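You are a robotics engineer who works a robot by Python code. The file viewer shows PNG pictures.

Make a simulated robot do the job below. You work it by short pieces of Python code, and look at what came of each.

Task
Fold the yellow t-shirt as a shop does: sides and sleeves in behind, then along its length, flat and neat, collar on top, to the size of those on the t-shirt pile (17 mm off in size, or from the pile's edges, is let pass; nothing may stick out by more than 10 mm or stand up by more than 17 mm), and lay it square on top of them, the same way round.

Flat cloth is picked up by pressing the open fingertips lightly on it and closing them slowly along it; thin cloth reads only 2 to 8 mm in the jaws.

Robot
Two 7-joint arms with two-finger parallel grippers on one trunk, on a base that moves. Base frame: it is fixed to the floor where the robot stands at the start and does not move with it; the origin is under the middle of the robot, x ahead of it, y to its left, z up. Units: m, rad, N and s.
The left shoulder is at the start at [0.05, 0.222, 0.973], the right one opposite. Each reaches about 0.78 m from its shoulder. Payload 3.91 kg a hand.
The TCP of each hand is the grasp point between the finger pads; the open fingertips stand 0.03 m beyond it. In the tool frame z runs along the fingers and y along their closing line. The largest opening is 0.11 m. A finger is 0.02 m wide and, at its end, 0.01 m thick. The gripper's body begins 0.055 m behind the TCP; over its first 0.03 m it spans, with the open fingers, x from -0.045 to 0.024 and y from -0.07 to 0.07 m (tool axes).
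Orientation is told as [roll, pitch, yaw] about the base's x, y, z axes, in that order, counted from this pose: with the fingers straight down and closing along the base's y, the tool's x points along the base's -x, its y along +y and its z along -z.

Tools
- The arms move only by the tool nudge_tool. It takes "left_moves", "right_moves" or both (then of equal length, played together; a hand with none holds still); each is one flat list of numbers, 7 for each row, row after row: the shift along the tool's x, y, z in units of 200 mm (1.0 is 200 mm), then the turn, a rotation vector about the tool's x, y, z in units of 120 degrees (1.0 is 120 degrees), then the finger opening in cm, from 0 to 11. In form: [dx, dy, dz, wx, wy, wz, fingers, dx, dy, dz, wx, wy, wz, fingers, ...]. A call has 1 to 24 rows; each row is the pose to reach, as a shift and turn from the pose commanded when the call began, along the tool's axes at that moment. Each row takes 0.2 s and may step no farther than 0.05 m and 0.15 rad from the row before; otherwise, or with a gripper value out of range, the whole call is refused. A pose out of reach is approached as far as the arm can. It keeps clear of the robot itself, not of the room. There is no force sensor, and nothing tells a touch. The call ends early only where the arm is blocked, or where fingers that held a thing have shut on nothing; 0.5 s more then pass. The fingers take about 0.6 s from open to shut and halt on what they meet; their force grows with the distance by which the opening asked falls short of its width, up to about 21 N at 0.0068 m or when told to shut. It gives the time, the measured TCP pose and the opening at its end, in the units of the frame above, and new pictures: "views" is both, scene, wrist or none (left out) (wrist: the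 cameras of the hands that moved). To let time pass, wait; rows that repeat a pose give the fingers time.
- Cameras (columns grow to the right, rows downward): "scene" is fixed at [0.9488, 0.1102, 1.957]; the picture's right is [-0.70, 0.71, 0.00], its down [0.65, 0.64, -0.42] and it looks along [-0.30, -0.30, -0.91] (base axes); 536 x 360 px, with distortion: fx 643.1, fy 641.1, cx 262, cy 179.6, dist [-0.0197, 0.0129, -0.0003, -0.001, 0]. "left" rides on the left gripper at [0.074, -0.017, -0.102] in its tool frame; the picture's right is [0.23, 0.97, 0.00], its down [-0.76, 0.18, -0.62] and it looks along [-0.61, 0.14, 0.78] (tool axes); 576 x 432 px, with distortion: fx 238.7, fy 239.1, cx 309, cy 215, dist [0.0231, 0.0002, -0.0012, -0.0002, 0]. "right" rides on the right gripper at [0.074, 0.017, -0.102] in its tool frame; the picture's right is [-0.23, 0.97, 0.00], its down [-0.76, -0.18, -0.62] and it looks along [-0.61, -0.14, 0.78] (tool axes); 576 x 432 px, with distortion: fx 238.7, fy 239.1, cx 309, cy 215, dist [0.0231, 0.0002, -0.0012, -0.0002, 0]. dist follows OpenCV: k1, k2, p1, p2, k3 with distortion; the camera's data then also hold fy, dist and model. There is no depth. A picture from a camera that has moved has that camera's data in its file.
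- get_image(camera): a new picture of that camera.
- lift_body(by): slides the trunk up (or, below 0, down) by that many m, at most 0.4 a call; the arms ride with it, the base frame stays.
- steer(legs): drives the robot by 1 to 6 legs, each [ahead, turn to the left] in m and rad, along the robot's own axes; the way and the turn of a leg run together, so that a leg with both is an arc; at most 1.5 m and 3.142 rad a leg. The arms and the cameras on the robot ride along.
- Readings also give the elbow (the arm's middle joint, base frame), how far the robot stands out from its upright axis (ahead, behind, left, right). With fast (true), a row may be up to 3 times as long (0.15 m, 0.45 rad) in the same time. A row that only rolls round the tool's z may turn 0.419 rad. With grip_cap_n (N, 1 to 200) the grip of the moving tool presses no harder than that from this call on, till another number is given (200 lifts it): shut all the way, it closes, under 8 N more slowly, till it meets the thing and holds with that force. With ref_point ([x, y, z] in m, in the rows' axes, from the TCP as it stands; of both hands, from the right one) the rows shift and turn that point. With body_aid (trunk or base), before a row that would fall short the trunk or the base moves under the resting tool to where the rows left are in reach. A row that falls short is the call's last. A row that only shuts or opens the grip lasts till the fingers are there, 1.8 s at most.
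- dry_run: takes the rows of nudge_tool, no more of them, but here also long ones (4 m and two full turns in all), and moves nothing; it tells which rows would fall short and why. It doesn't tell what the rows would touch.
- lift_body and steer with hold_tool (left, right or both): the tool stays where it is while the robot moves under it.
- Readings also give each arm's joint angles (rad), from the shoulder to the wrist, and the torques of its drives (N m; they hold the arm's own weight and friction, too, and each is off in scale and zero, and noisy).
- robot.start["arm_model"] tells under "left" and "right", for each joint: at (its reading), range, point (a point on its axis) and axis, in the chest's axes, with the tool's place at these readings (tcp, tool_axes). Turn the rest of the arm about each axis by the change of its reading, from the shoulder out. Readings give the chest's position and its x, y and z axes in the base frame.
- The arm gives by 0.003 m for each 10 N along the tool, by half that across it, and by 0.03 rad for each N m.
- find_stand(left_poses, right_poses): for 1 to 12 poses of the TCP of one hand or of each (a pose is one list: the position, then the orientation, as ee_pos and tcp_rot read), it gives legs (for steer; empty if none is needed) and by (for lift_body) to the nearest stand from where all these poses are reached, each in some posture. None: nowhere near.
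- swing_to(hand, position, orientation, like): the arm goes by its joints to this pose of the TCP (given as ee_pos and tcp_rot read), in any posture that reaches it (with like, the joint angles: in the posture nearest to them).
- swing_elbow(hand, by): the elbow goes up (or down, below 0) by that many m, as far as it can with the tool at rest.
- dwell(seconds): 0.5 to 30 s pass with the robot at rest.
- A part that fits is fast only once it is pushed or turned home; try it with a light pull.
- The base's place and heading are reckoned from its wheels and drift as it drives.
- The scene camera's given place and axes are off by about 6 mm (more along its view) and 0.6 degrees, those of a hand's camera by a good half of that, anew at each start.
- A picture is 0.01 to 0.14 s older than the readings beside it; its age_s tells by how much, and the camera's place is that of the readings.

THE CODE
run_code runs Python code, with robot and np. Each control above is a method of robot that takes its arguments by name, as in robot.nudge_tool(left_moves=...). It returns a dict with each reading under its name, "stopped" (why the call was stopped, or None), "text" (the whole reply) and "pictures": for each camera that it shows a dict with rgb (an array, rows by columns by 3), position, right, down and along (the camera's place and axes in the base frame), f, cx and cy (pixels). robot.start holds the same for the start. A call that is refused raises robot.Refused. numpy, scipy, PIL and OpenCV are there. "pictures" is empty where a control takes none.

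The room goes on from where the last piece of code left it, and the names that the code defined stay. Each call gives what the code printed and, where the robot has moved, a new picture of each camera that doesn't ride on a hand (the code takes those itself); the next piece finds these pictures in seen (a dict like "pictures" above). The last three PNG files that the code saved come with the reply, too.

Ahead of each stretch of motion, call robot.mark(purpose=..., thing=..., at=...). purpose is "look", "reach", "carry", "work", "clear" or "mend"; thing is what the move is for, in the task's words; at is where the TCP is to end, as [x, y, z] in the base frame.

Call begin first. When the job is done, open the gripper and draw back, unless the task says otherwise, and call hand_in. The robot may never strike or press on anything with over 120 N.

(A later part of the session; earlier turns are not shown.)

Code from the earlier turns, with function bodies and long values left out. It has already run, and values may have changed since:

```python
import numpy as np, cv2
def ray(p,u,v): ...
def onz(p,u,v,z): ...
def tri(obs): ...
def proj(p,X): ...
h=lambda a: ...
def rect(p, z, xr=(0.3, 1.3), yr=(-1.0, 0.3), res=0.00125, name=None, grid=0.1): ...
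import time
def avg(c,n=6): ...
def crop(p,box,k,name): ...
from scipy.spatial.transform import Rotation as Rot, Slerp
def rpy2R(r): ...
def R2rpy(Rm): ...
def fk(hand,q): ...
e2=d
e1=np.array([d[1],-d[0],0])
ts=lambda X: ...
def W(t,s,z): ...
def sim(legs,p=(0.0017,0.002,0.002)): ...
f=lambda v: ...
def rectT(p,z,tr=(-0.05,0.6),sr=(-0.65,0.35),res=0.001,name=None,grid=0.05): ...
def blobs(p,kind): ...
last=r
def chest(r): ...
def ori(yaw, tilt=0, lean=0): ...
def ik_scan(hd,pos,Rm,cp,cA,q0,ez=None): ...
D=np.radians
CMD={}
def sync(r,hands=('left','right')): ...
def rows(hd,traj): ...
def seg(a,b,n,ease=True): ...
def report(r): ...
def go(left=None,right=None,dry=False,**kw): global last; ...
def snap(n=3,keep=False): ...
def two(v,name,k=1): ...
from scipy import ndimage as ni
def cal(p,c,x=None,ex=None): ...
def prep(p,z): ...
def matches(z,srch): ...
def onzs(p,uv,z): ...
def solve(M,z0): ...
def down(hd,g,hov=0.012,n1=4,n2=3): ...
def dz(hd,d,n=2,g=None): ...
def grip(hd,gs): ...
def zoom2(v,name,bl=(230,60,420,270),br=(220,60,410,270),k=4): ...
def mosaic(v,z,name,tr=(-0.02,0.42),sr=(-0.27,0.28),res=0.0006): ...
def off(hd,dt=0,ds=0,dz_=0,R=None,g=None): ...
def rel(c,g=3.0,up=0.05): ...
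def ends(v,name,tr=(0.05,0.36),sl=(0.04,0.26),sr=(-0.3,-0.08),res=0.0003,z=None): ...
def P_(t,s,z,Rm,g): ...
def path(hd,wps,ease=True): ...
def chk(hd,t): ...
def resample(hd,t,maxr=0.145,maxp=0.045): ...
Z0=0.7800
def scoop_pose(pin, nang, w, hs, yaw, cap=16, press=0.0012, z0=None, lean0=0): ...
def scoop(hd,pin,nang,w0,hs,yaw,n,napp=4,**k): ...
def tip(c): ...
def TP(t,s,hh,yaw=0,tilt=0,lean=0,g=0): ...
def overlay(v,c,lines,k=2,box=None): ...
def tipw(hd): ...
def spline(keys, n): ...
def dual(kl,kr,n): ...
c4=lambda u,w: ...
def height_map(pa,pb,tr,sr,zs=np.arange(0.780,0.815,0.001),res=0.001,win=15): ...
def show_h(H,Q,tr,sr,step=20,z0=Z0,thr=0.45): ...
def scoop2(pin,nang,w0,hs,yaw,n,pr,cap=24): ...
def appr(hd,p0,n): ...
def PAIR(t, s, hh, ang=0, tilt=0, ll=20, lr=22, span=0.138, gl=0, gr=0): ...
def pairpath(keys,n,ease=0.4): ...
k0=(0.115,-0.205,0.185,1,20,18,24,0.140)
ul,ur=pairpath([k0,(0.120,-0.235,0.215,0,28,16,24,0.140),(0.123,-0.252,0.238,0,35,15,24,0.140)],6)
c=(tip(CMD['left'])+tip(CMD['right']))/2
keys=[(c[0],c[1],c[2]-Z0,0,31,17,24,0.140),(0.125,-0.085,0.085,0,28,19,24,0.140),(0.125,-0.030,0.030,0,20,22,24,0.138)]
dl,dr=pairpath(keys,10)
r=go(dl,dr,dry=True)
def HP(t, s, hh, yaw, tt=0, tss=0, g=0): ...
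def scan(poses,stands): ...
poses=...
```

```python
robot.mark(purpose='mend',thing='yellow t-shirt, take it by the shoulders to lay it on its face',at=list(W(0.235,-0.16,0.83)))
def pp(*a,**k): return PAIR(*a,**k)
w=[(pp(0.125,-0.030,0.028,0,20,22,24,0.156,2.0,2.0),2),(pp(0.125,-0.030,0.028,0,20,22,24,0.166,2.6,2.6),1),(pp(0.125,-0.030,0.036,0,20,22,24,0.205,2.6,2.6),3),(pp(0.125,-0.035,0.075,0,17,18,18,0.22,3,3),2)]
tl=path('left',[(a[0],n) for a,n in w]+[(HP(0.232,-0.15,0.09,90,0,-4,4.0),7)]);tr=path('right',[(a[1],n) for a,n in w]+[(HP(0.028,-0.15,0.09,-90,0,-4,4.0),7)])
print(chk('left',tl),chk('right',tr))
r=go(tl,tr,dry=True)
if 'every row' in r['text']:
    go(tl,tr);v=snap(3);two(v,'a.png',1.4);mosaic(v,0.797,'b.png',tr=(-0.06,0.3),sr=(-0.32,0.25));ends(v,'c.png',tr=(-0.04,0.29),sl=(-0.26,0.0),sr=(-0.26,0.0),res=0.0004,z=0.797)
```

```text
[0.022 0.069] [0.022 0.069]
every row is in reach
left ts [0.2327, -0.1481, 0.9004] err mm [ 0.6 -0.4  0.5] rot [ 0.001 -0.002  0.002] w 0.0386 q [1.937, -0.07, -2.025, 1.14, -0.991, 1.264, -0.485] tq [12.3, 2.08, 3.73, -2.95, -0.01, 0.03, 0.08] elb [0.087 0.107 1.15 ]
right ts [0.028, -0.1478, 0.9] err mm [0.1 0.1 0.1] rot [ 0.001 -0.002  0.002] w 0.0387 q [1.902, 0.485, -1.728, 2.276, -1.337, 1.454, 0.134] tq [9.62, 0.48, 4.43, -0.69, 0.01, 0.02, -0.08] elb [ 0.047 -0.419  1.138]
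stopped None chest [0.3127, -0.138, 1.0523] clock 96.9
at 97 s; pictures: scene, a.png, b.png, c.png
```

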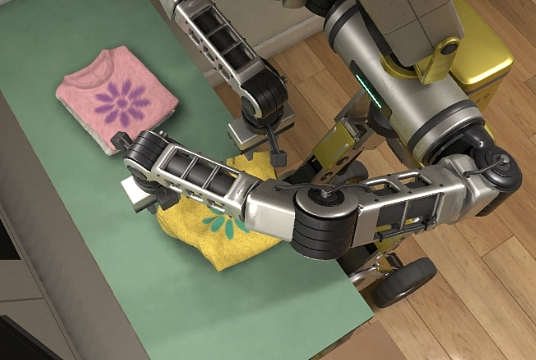

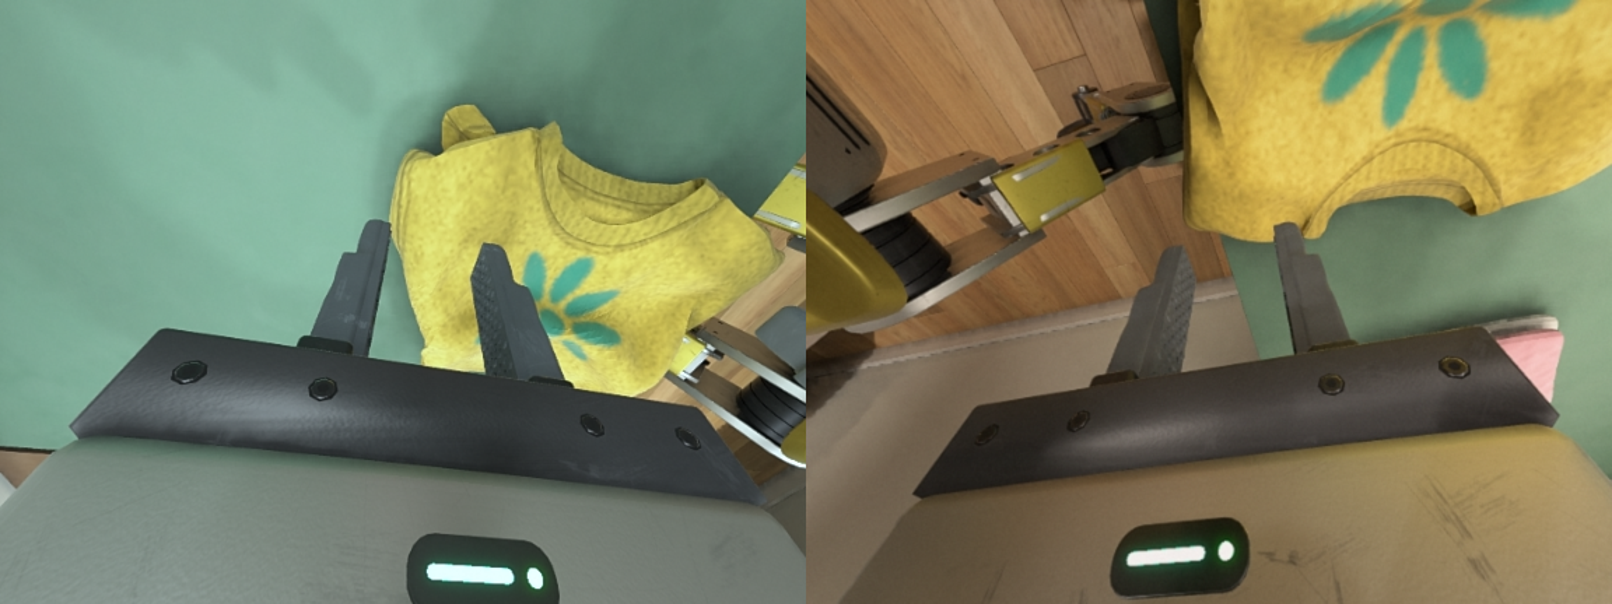

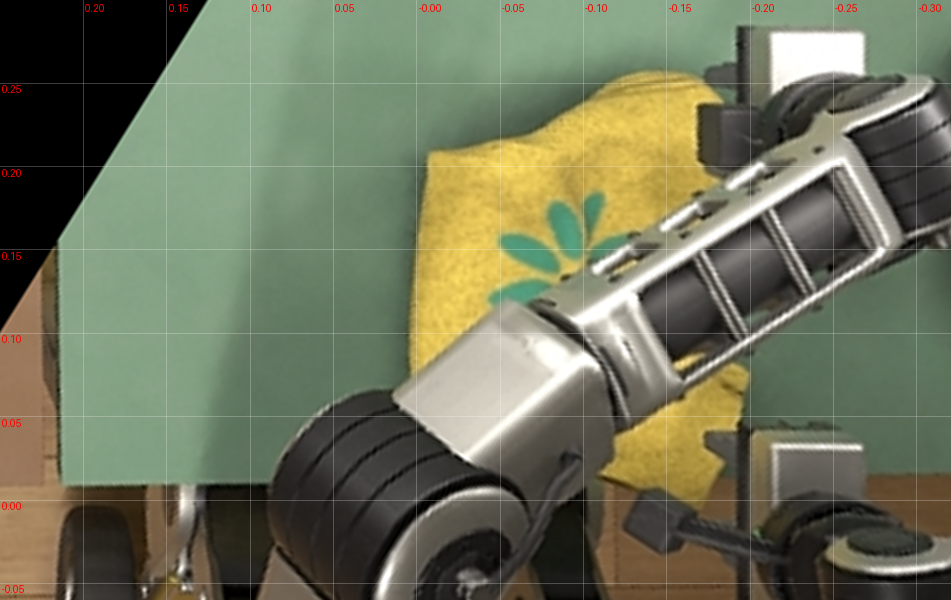

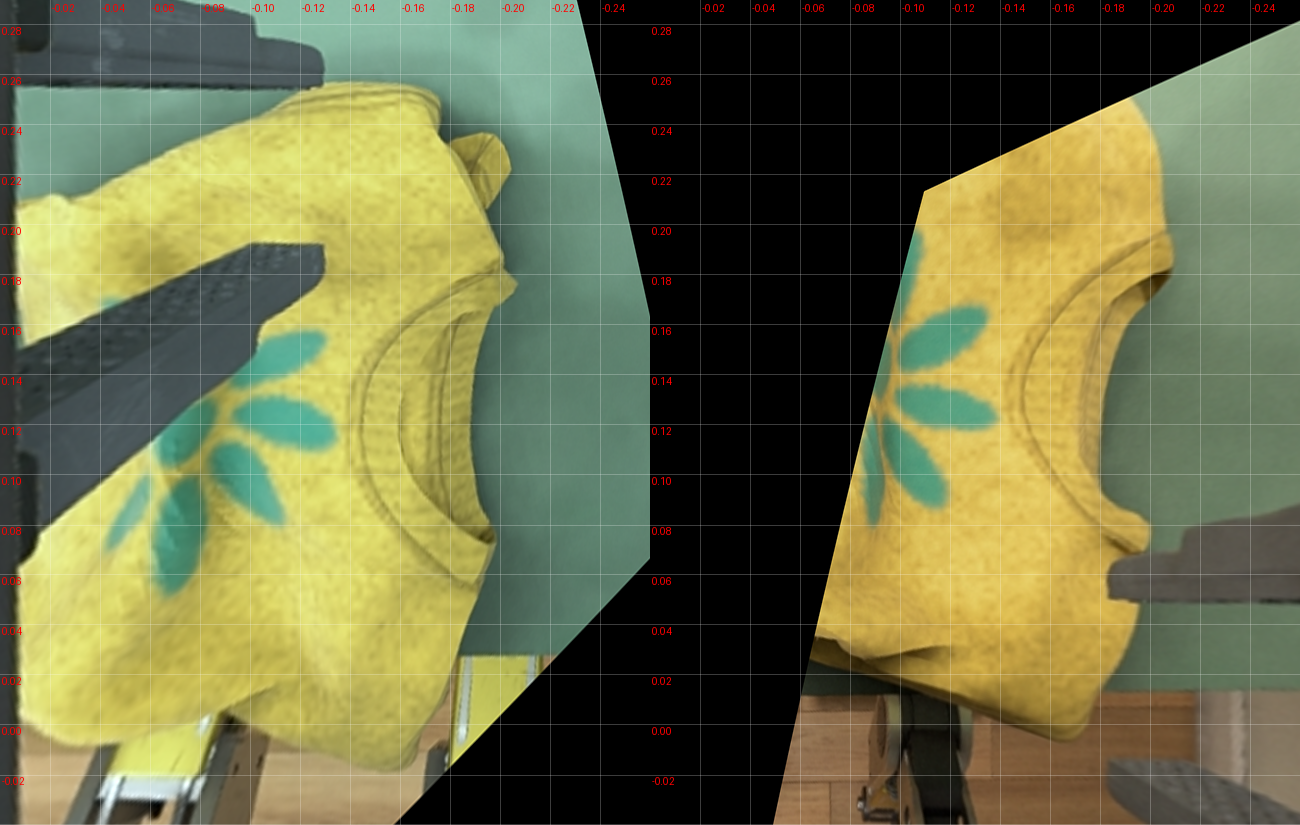

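```python
def scoop3(pin,nang,w0,hs,yaw,n,pr,cap=22):
    ws=np.linspace(w0,0.005,n+1)
    ps=[scoop_pose(pin,nang,w,hs,yaw,cap=cap,press=p) for w,p in zip(ws,np.linspace(pr[0],pr[1],n+1))]
    return ps[0],ps[1:]+[[ps[-1][0],ps[-1][1],0.0]]
l0,cl=scoop3((0.236,-0.153),D(180),0.030,0.007,D(90),7,(-0.0005,-0.0005),cap=15)
r0,cr=scoop3((0.019,-0.157),D(0),0.034,0.006,D(-90),7,(0.003,-0.001),cap=18)
al,ar=appr('left',l0,5),appr('right',r0,5)
print(chk('left',al+cl),chk('right',ar+cr))
r=go(al+cl,ar+cr,dry=True)
if 'every row' in r['text']:
    go(al+cl,ar+cr);v=snap();two(v,'a.png',1.4);zoom2(v,'b.png');print(tip(CMD['left']),tip(CMD['right']))
```

```text
[0.015 0.052] [0.017 0.055]
right hand would fall short: row 14, 15, 16, 17 (row 14: joint 4 at its end (1 is at the shoulder); short by 0.002 m and 0.07 rad; the last pose is in reach with the trunk moved by 0.05 m; with body_aid the robot looks for a place from which the rows are in reach)
at 97 s; pictures: scene
```

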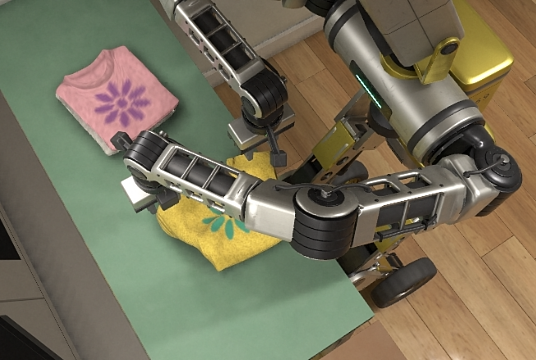

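```python
r0,cr=scoop3((0.019,-0.157),D(0),0.034,0.005,D(-90),7,(0.003,-0.001),cap=11)
ar=appr('right',r0,5)
r=go(al+cl,ar+cr,dry=True)
if 'every row' in r['text']:
    go(al+cl,ar+cr);v=snap();two(v,'a.png',1.4);zoom2(v,'b.png');print(tip(CMD['left']),tip(CMD['right']))
```

```text
every row is in reach
left ts [0.2467, -0.153, 0.8135] err mm [ 0.5 -0.1  1.8] rot [-0.    -0.009  0.002] w 0.0037 q [1.587, -0.319, -2.053, 0.485, -0.948, 1.546, -0.798] tq [10.85, -0.15, 2.08, -1.94, 0.16, 0.25, 0.07] elb [0.083 0.036 1.048]
right ts [0.0096, -0.1565, 0.8161] err mm [-1.   0.8  4. ] rot [ 0.006 -0.004  0.006] w 0.0042 q [1.752, 0.478, -1.963, 2.482, -1.904, 1.326, 0.435] tq [7.92, 0.3, 1.93, -0.26, -0.16, 0.34, -0.07] elb [ 0.059 -0.418  1.094]
stopped None chest [0.3121, -0.1379, 1.0527] clock 101.0
[ 0.238 -0.153  0.783] [ 0.017 -0.157  0.783]
at 104 s; pictures: scene, a.png, b.png
```

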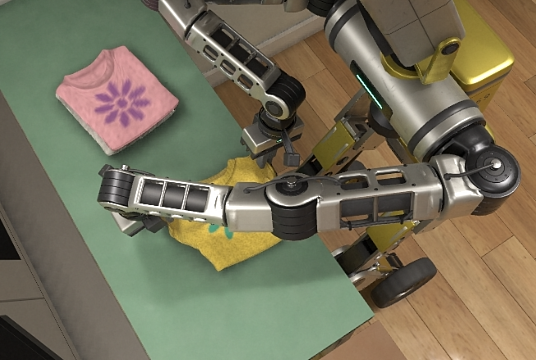

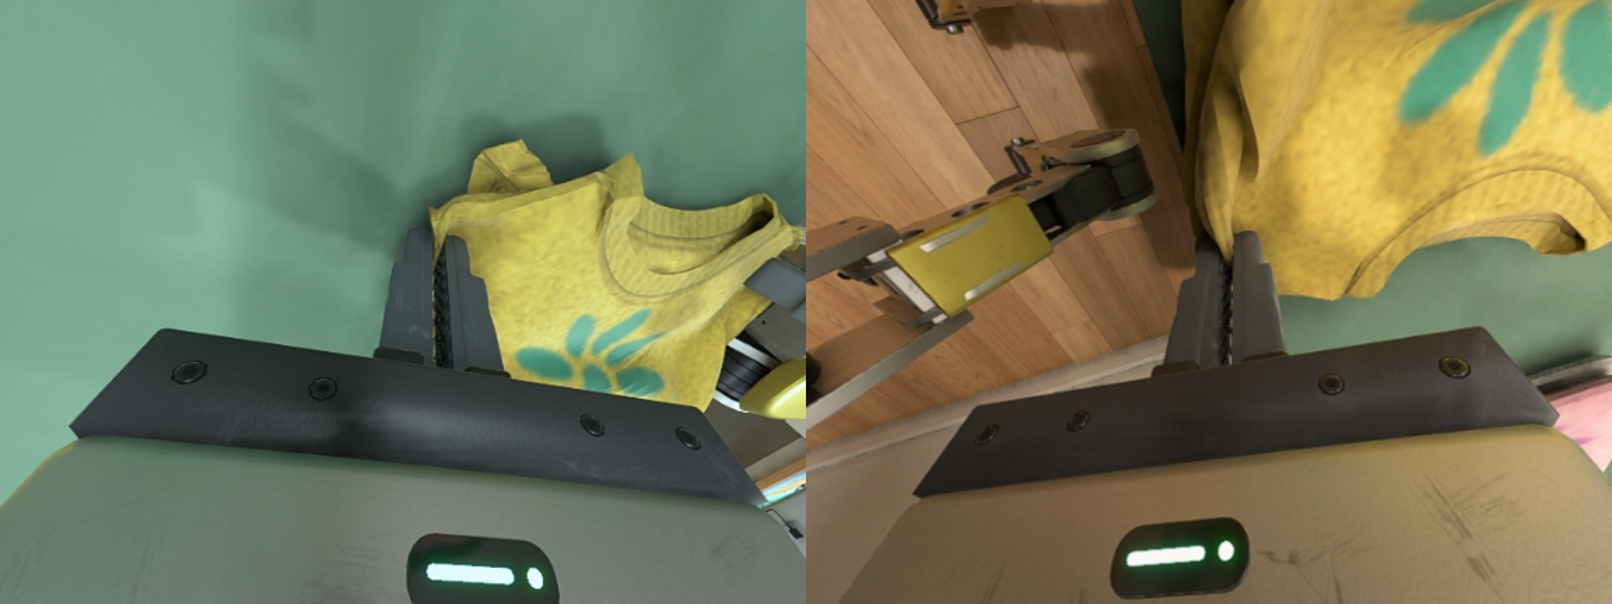

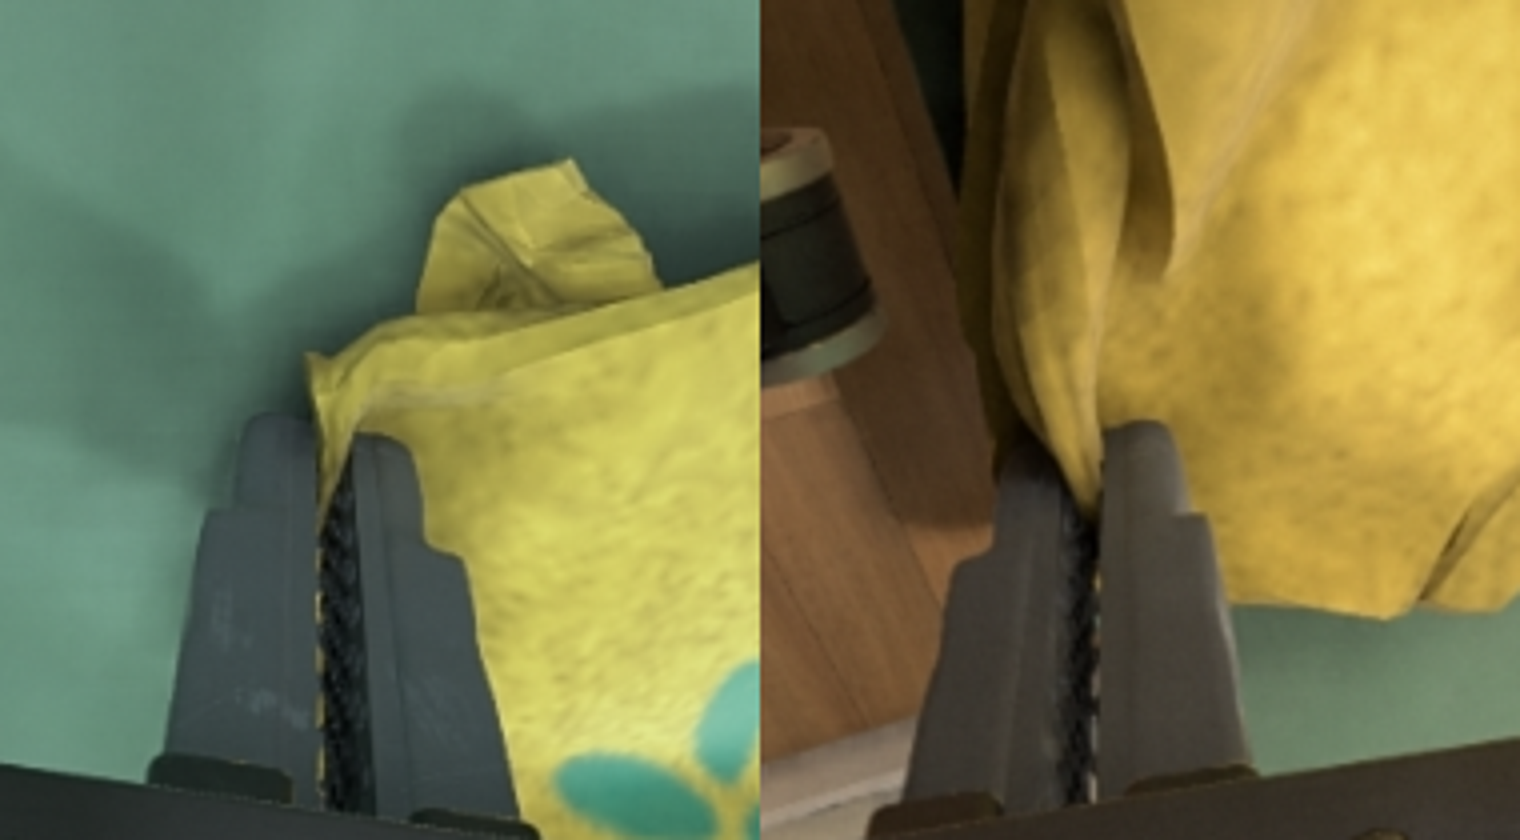

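```python
keys=[(0.1275,-0.155,0.004,0,0,15,11,0.221),(0.128,-0.145,0.04,0,0,12,9,0.228),(0.132,-0.085,0.125,0,0,8,6,0.232),(0.137,-0.03,0.175,0,0,5,4,0.232)]
dl,dr=pairpath(keys,12)
r=go(dl,dr,dry=True)
if 'every row' in r['text']:
    robot.mark(purpose='mend',thing='yellow t-shirt, lay the upper half on its face',at=list(W(0.27,0.2,0.84)))
    go(dl,dr);v=snap(2);two(v,'a.png',1.4);crop(v['scene'],(100,70,370,340),4,'b.png')
```

```text
every row is in reach
left ts [0.2558, -0.0306, 0.9851] err mm [ 0.  -0.6  0.2] rot [0.003 0.005 0.002] w 0.0035 q [2.059, 0.175, -1.995, 1.141, -0.929, 1.562, -0.691] tq [11.69, 0.77, 3.41, -3.48, -0.08, 0.19, 0.04] elb [0.076 0.181 1.184]
right ts [0.0192, -0.0304, 0.9854] err mm [ 0.2 -0.5  0.5] rot [ 0.002 -0.001  0.001] w 0.0042 q [2.033, 0.122, -1.501, 1.977, -1.168, 1.518, 0.25] tq [9.85, 2.09, 5.02, -2.02, -0.09, -0.1, -0.06] elb [ 0.058 -0.314  1.186]
stopped None chest [0.3127, -0.1384, 1.0515] clock 110.8
at 112 s; pictures: scene, a.png, b.png
```

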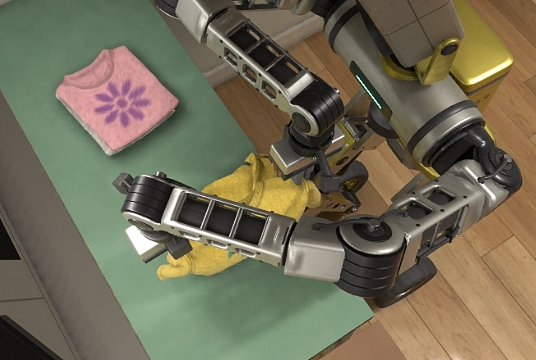

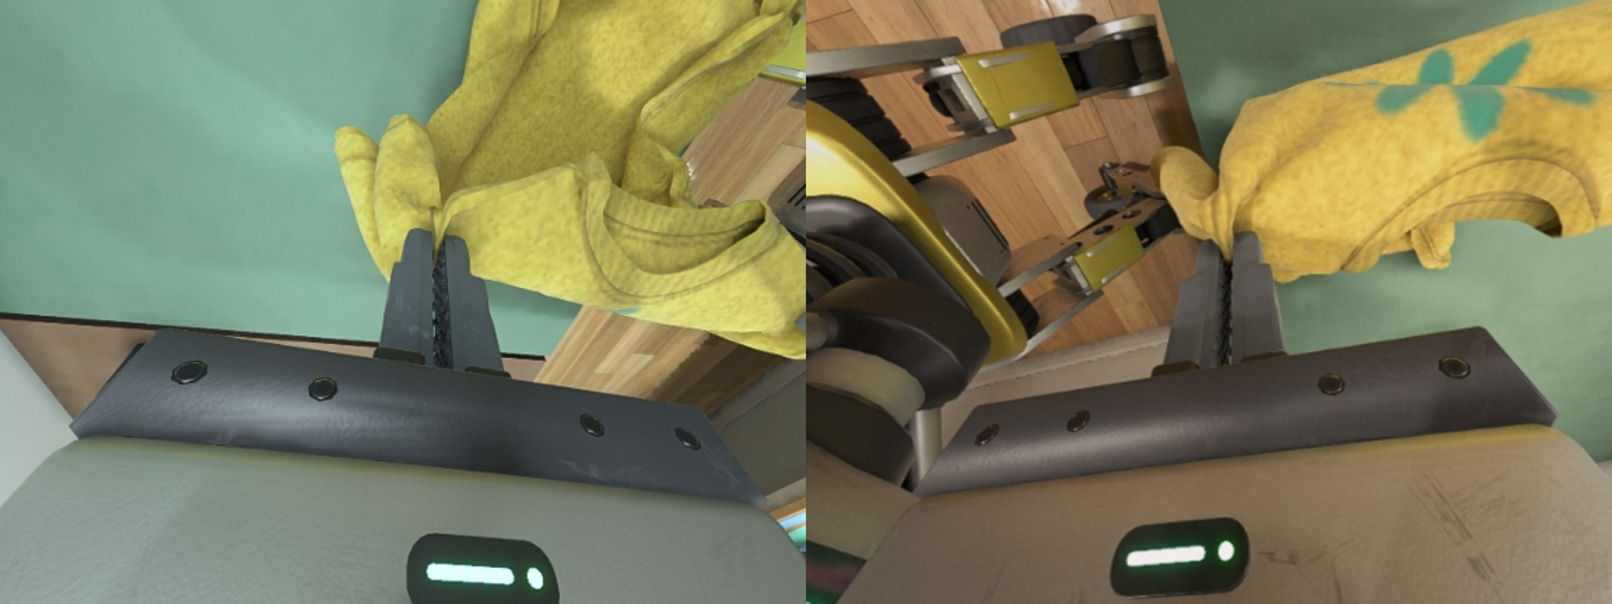

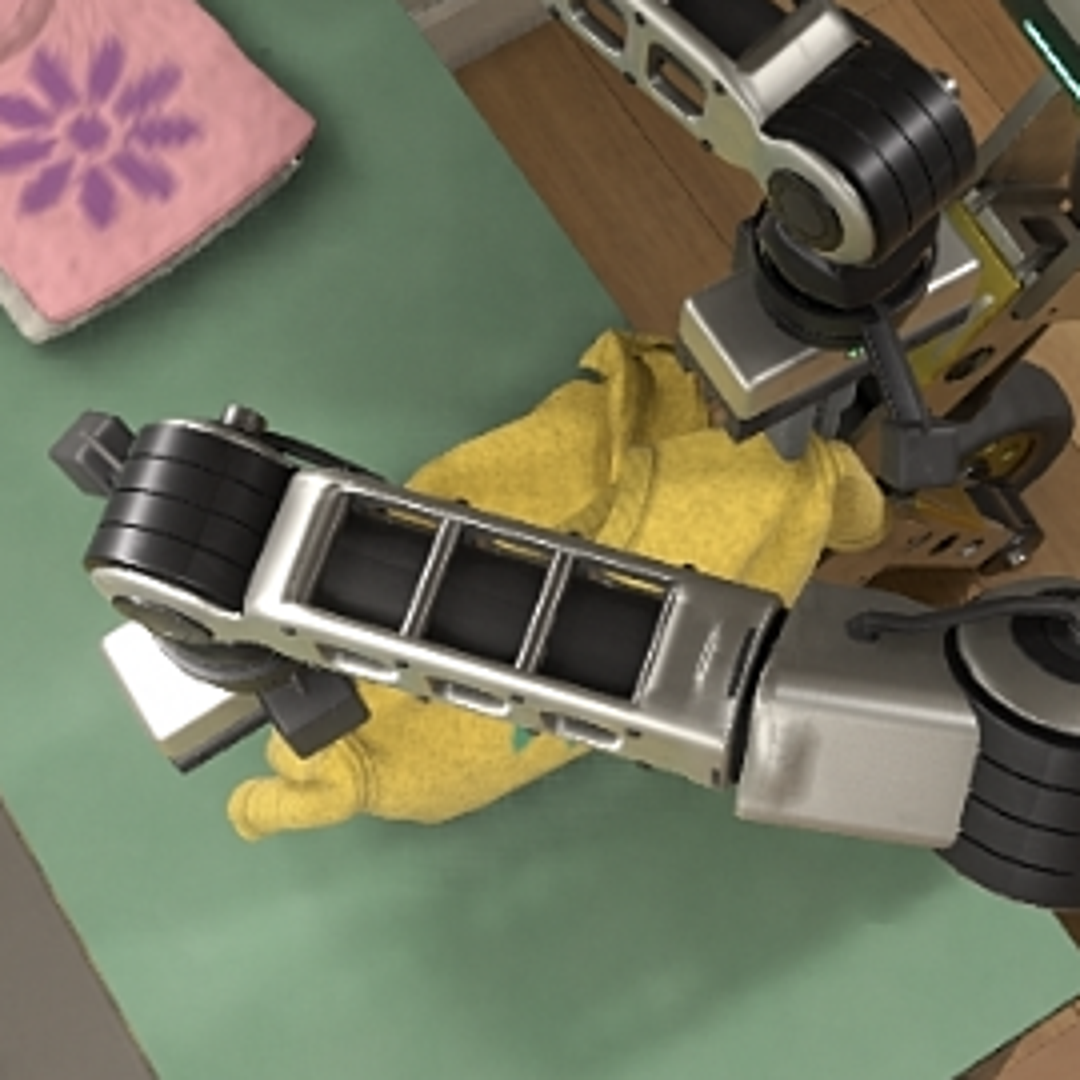

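```python
robot.mark(purpose='mend',thing='yellow t-shirt, let it hang straight',at=list(W(0.265,-0.25,1.25)))
ch0=np.array(last['chest position'])
r=robot.lift_body(by=0.16);last=r
dch=np.array(r['chest position'])-ch0;print(dch,r['trunk travel left (down, up)'])
sync(r)
c=(tip(CMD['left'])+tip(CMD['right']))/2;print(c)
keys=[(c[0],c[1],c[2]-Z0,0,0,5,4,0.232),(0.145,-0.09,0.425,0,12,-6,2,0.234),(0.155,-0.245,0.445,0,30,-13,0,0.236)]
dl,dr=pairpath(keys,16)
r=go(dl,dr,dry=True)
if 'every row' in r['text']:
    go(dl,dr);v=snap(2);two(v,'a.png',1.4);crop(v['scene'],(50,20,370,340),3,'b.png')
```

```text
[0.   0.   0.16] [-0.454, 0.028]
[ 0.137 -0.03   1.115]
every row is in reach
left ts [0.2653, -0.2306, 1.2501] err mm [-0.9  0.  -0.2] rot [ 0.005 -0.001 -0.005] w 0.0035 q [2.117, -0.108, -1.791, 0.897, -0.908, 1.147, -0.503] tq [11.63, 3.91, 3.42, -3.51, -0.11, -0.37, 0.03] elb [0.061 0.095 1.361]
right ts [0.0377, -0.2303, 1.2518] err mm [ 0.6 -0.5  0.8] rot [-0.001  0.003  0.002] w 0.0042 q [2.616, 0.438, -1.936, 1.988, -0.824, 1.901, -0.344] tq [7.13, -0.06, 3.05, -3.83, -0.12, 0.53, -0.13] elb [-0.065 -0.403  1.449]
stopped None chest [0.3127, -0.1383, 1.2123] clock 119.3
at 121 s; pictures: scene, a.png, b.png
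```

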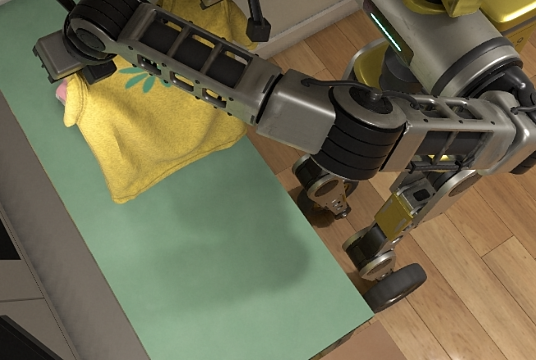

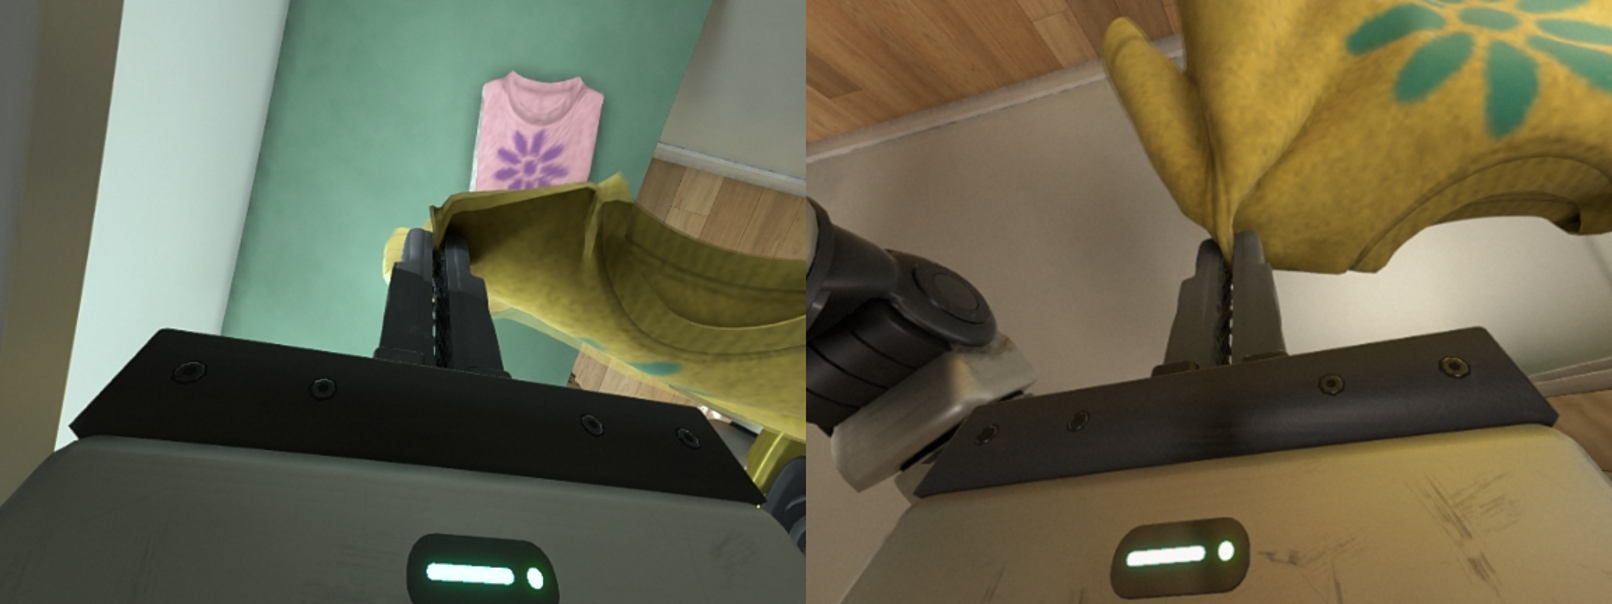

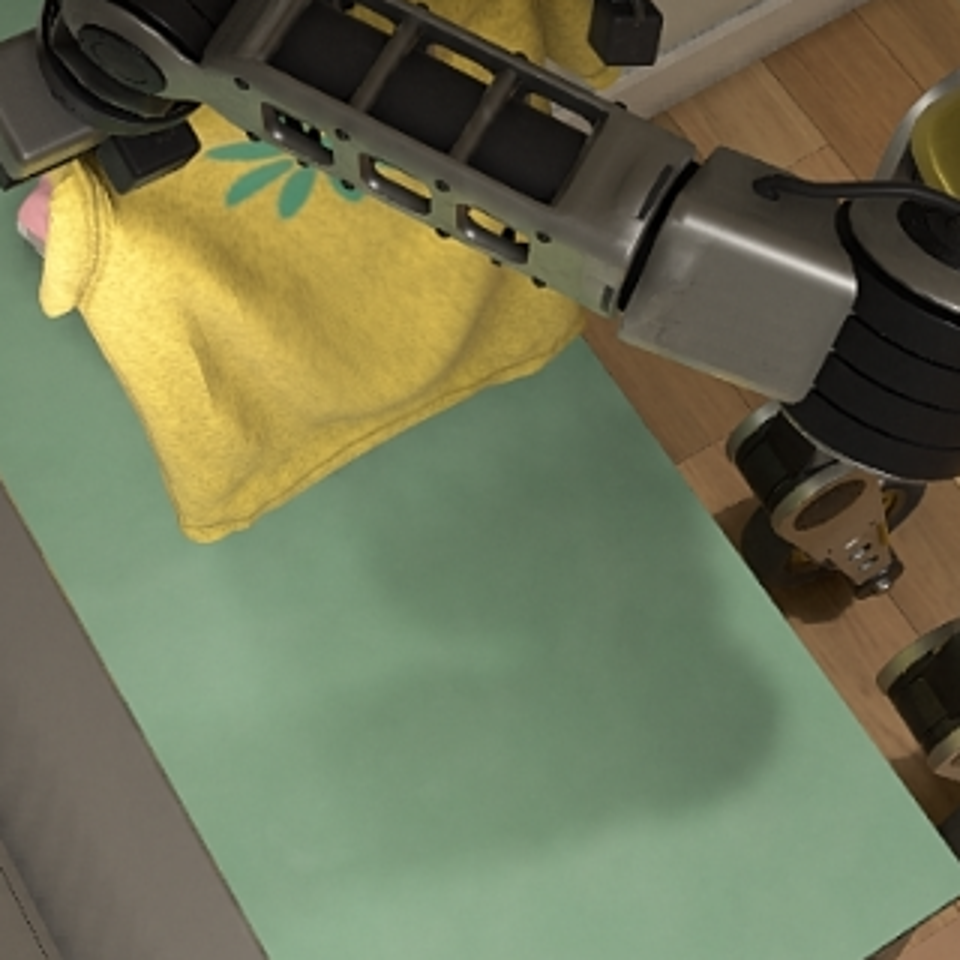

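```python
for i in range(3):
    p=cal(avg('scene',1),'scene');a=p['rgb'].astype(int)
    m=((a[...,0]-a[...,2])>55)&(a[...,1]-a[...,2]>45)&(a[...,0]>a[...,1]);m[:,260:]=0;m=ni.binary_opening(m,iterations=2)
    ys,xs=np.nonzero(m);j=ys.argmax();print(xs[j],ys[j],[ts(onz(p,xs[j],ys[j],Z0+hh)) for hh in (0.02,0.05)]);time.sleep(0.3)
print(ts(onz(p,243,130,Z0+0.03)),ts(onz(p,185,160,Z0+0.03)))
crop(p,(50,20,370,340),3,'b.png')
```

```text
116 201 [array([ 0.306, -0.233,  0.8  ]), array([ 0.307, -0.219,  0.83 ])]
115 201 [array([ 0.308, -0.234,  0.8  ]), array([ 0.308, -0.22 ,  0.83 ])]
115 201 [array([ 0.308, -0.234,  0.8  ]), array([ 0.308, -0.22 ,  0.83 ])]
[ 0.017 -0.232  0.81 ] [ 0.15  -0.235  0.81 ]
at 122 s; pictures: b.png
```

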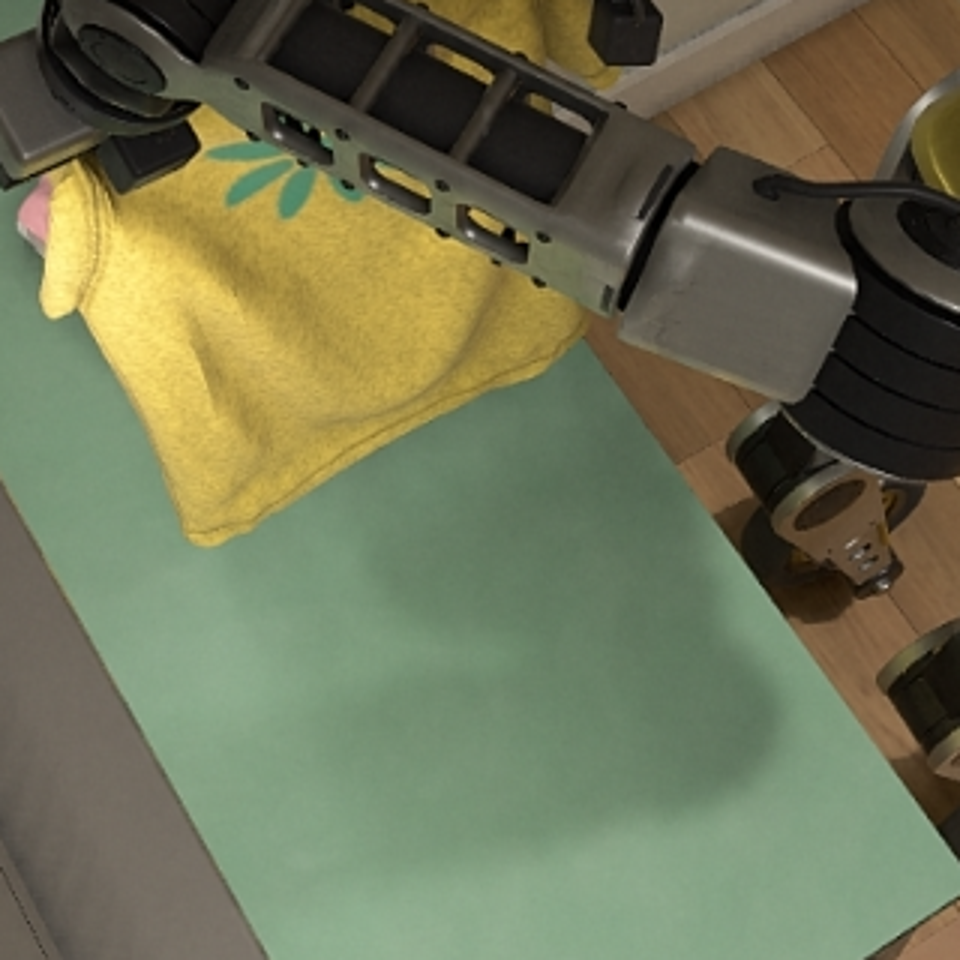

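```python
Lc_=cal(v['left'],'left');print(ts(Lc_['position']))
for u,w in ((122,5),(90,230),(57,445),(40,5),(15,200),(285,5),(225,320)):
    o,d=ray(Lc_,u/1.4,w/1.4);o=ts(o);d=np.array([d@e1,d@e2,d[2]])
    k=(0.318+0.077*(1.957-o[2])/1.175-o[0])/(d[0]+0.077/1.175*d[2]);k2=(0.645-o[0])/d[0]
    print(u,w,'occl plane',o+k*d,'wall',o+k2*d)
```

```text
[ 0.261 -0.244  1.375]
122 5 occl plane [ 0.362 -0.279  1.285] wall [ 0.645 -0.379  1.033]
90 230 occl plane [ 0.362 -0.221  1.285] wall [ 0.645 -0.157  1.031]
57 445 occl plane [ 0.362 -0.152  1.283] wall [0.645 0.103 1.025]
40 5 occl plane [ 0.361 -0.268  1.301] wall [ 0.645 -0.337  1.091]
15 200 occl plane [ 0.361 -0.226  1.302] wall [ 0.645 -0.178  1.093]
285 5 occl plane [ 0.366 -0.326  1.218] wall [ 0.645 -0.544  0.802]
225 320 occl plane [ 0.367 -0.179  1.211] wall [ 0.645 -0.009  0.779]
at 122 s; pictures: none, as the robot has not moved
```

```python
k0=(0.155,-0.245,0.445,0,30,-13,0,0.236);k1=(0.166,-0.285,0.442,0,38,-16,0,0.236)
ul,ur=pairpath([k0,k1],5)
keys=[k1,(0.167,-0.262,0.418,0,36,-16,0,0.236),(0.168,-0.195,0.380,0,28,-14,0,0.236),(0.168,-0.02,0.20,0,5,-8,0,0.236),(0.168,0.12,0.07,0,-5,-6,0,0.236),(0.168,0.165,0.028,0,-5,-5,0,0.236)]
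dl,dr=pairpath(keys,32,ease=0.25)
r=go(ul+dl[:19],ur+dr[:19],dry=True)
r2=go([dl[i] for i in range(1,32,2)],[dr[i] for i in range(1,32,2)],dry=True)
if 'every row' in r['text']:
    robot.mark(purpose='mend',thing='yellow t-shirt, lay it out on its face',at=list(dl[-1][0]))
    go(ul+dl[:17],ur+dr[:17]);v=snap(2);two(v,'a.png',1.4);crop(v['scene'],(50,20,370,340),3,'b.png')
```

```text
every row is in reach
right hand would fall short: row 16 (row 16: joint 2 at its end (1 is at the shoulder); short by 0.031 m and 0.0 rad; no clear posture reaches the last pose from here; it does with the tool turned by [0.227, 0.14, 0.017] rad about the base axes; with body_aid the robot looks for a place from which the rows are in reach)
left ts [0.2814, -0.0391, 1.0334] err mm [-0.1  0.1  0.4] rot [ 0.009  0.002 -0.003] w 0.0035 q [1.97, 0.234, -2.164, 1.384, -1.122, 1.019, -0.567] tq [12.64, 0.3, 3.98, -3.69, -0.16, 0.01, 0.07] elb [0.086 0.198 1.316]
right ts [0.0503, -0.0397, 1.0343] err mm [ 0.2 -0.6  1. ] rot [-0.003 -0.001  0.001] w 0.0042 q [2.171, -0.059, -2.021, 1.892, -1.051, 1.122, 0.042] tq [10.09, 3.17, 3.86, -1.76, 0.06, 0.05, -0.07] elb [ 0.044 -0.261  1.372]
stopped None chest [0.3126, -0.1386, 1.2118] clock 126.7
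at 128 s; pictures: scene, a.png, b.png
```

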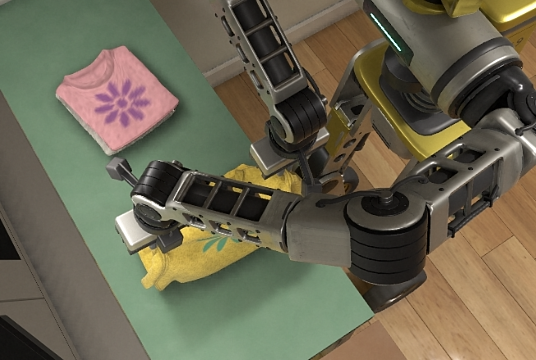

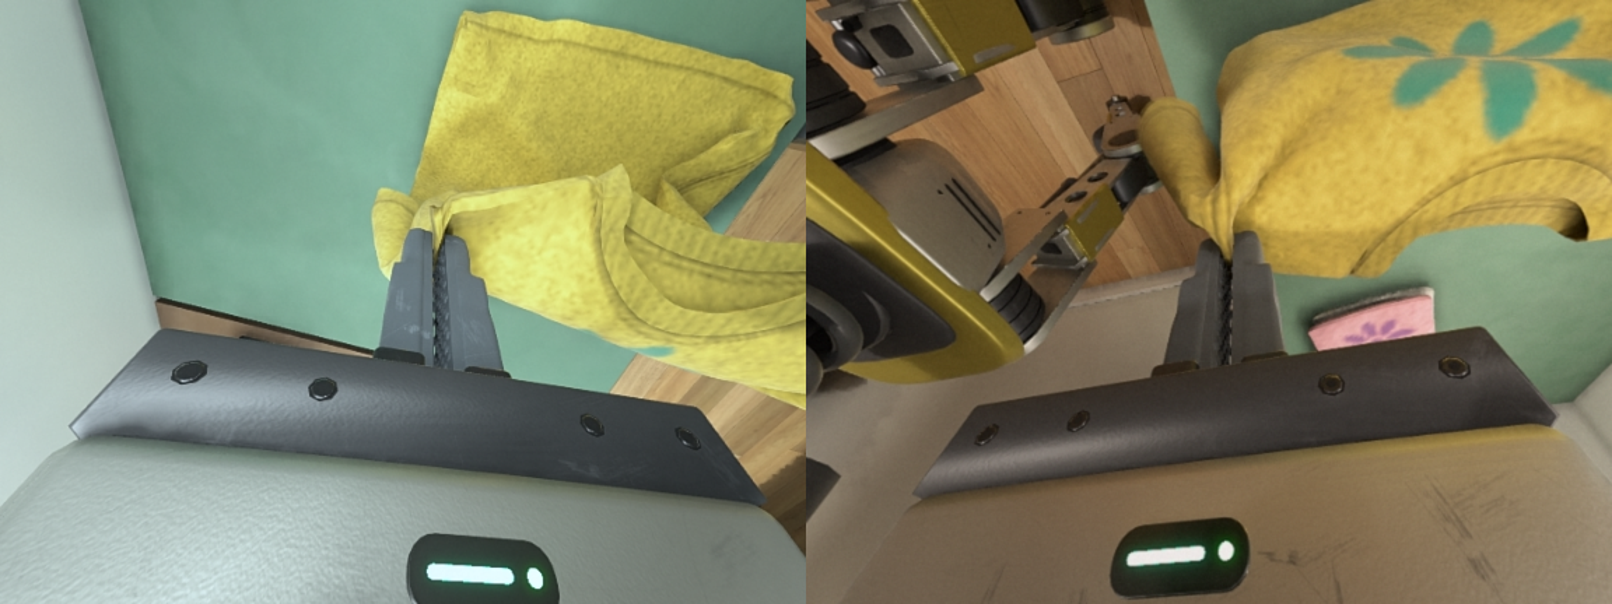

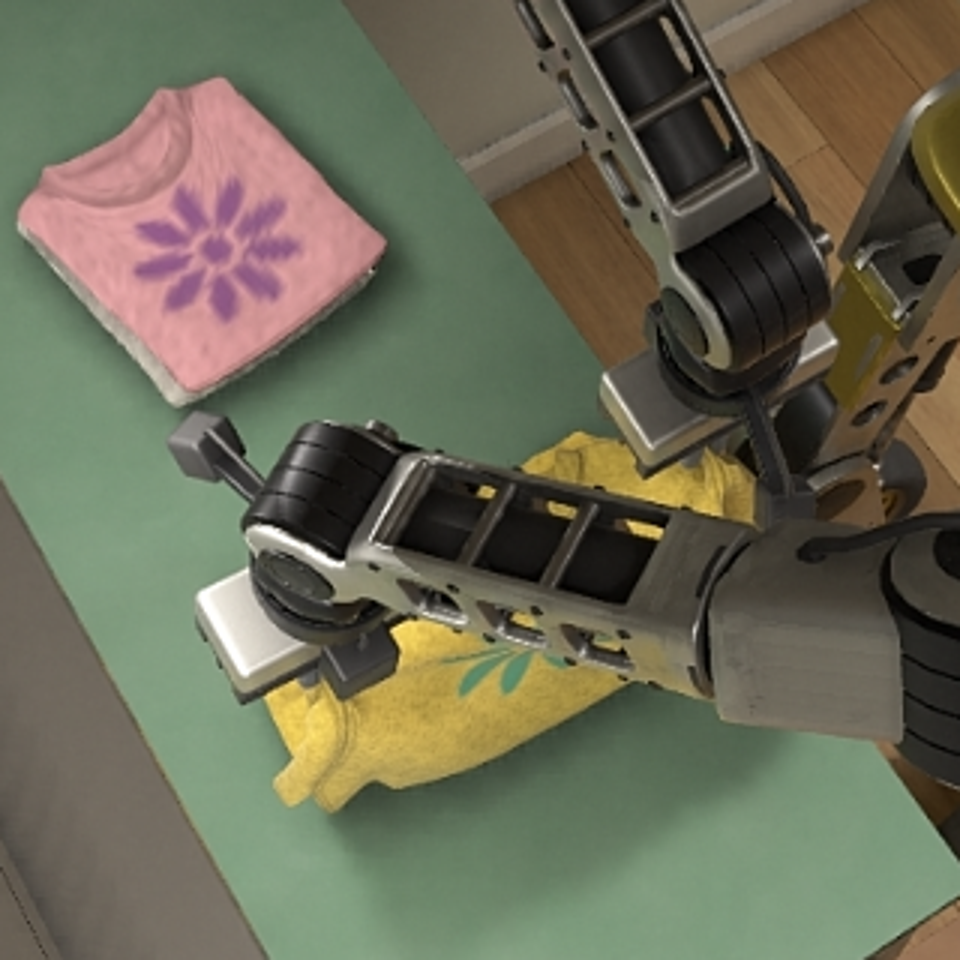

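```python
print(tip(CMD['left']),tip(CMD['right']))
v=snap(2)
r=robot.get_image(camera='left');print(r['text'][:400])
rectT(cal(v['left'],'left'),0.785,(-0.04,0.4),(-0.35,0.1),0.0005,name='a.png',grid=0.02)
crop(v['left'],(230,0,576,200),4,'b.png')
```

```text
[ 0.286 -0.043  1.004] [ 0.05  -0.043  1.004]
taken
at 128 s; pictures: a.png, b.png
```

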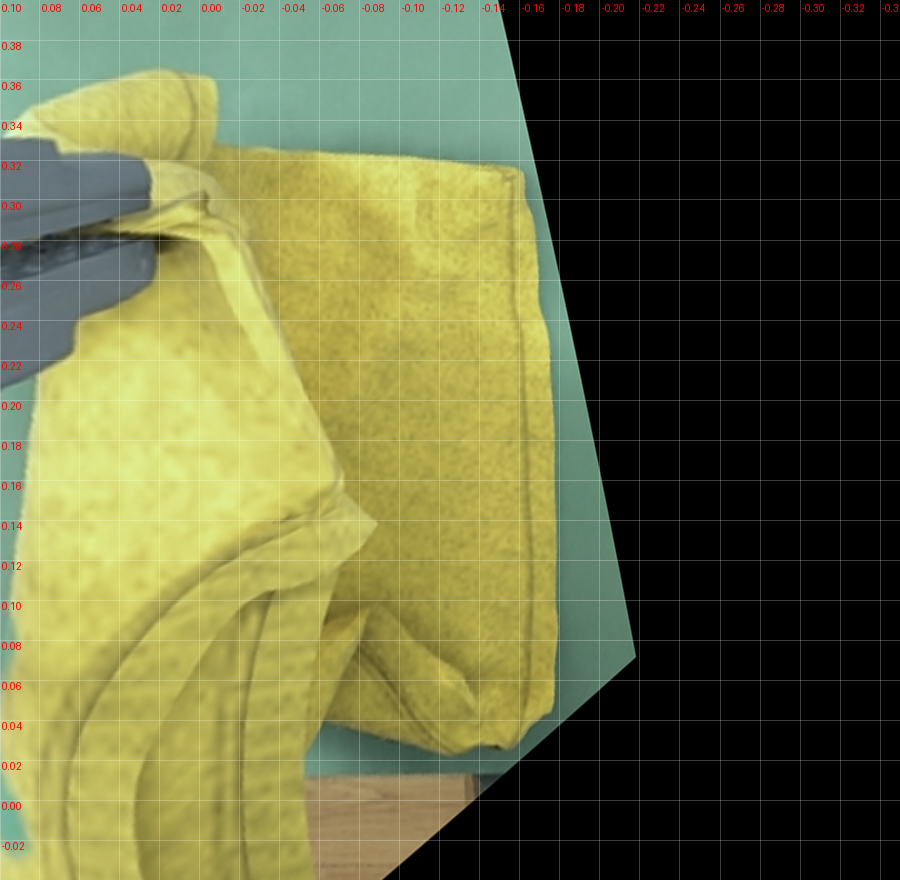

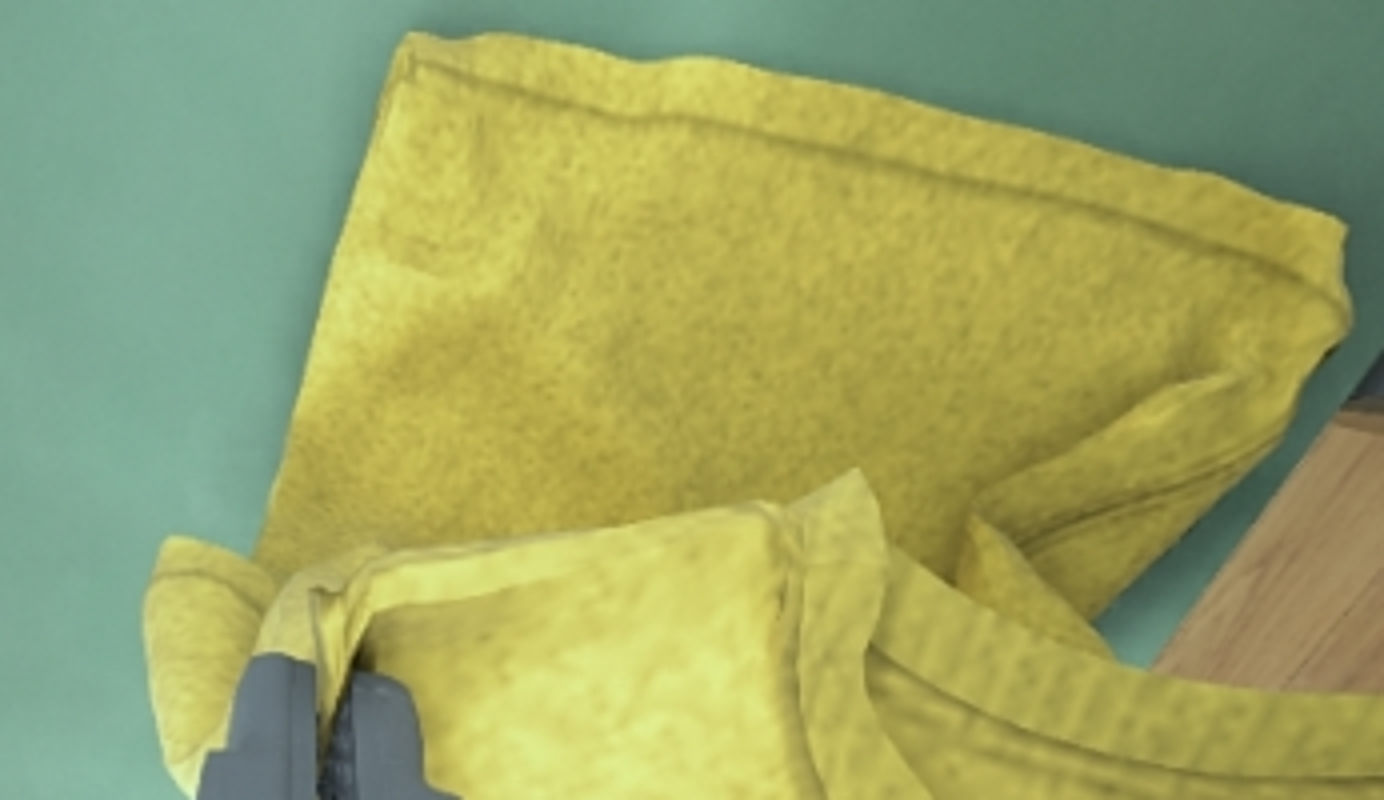

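```python
k0=(0.168,-0.043,0.224,0,8,-9,0,0.236)
k1=(0.168,-0.305,0.418,0,40,-16,0,0.238)
ul,ur=pairpath([k0,(0.168,-0.13,0.33,0,20,-13,0,0.237),(0.168,-0.22,0.418,0,32,-16,0,0.238),k1],16)
print(chk('left',ul),chk('right',ur))
r=go(ul,ur,dry=True)
if 'every row' in r['text']:
    robot.mark(purpose='mend',thing='yellow t-shirt, land the hem farther right',at=list(ul[-1][0]))
    go(ul,ur);time.sleep(1.0);v=snap(2);two(v,'a.png',1.4);crop(v['scene'],(30,20,330,280),3,'b.png')
```

```text
[0.028 0.046] [0.028 0.044]
every row is in reach
left ts [0.2781, -0.2868, 1.2196] err mm [-0.7 -0.2 -0.5] rot [ 0.002  0.001 -0.004] w 0.0035 q [2.014, -0.188, -1.794, 0.86, -0.956, 0.897, -0.447] tq [12.69, 4.3, 3.13, -3.23, -0.15, -0.49, 0.09] elb [0.07  0.071 1.332]
right ts [0.0497, -0.286, 1.222] err mm [ 0.6 -0.4  1. ] rot [-0.001  0.002  0.   ] w 0.0042 q [2.592, 0.499, -2.073, 2.107, -0.998, 1.932, -0.374] tq [8.35, -1.59, 3.2, -3.15, -0.03, 0.67, -0.08] elb [-0.062 -0.42   1.437]
stopped None chest [0.3127, -0.1382, 1.2122] clock 131.7
at 134 s; pictures: scene, a.png, b.png
```

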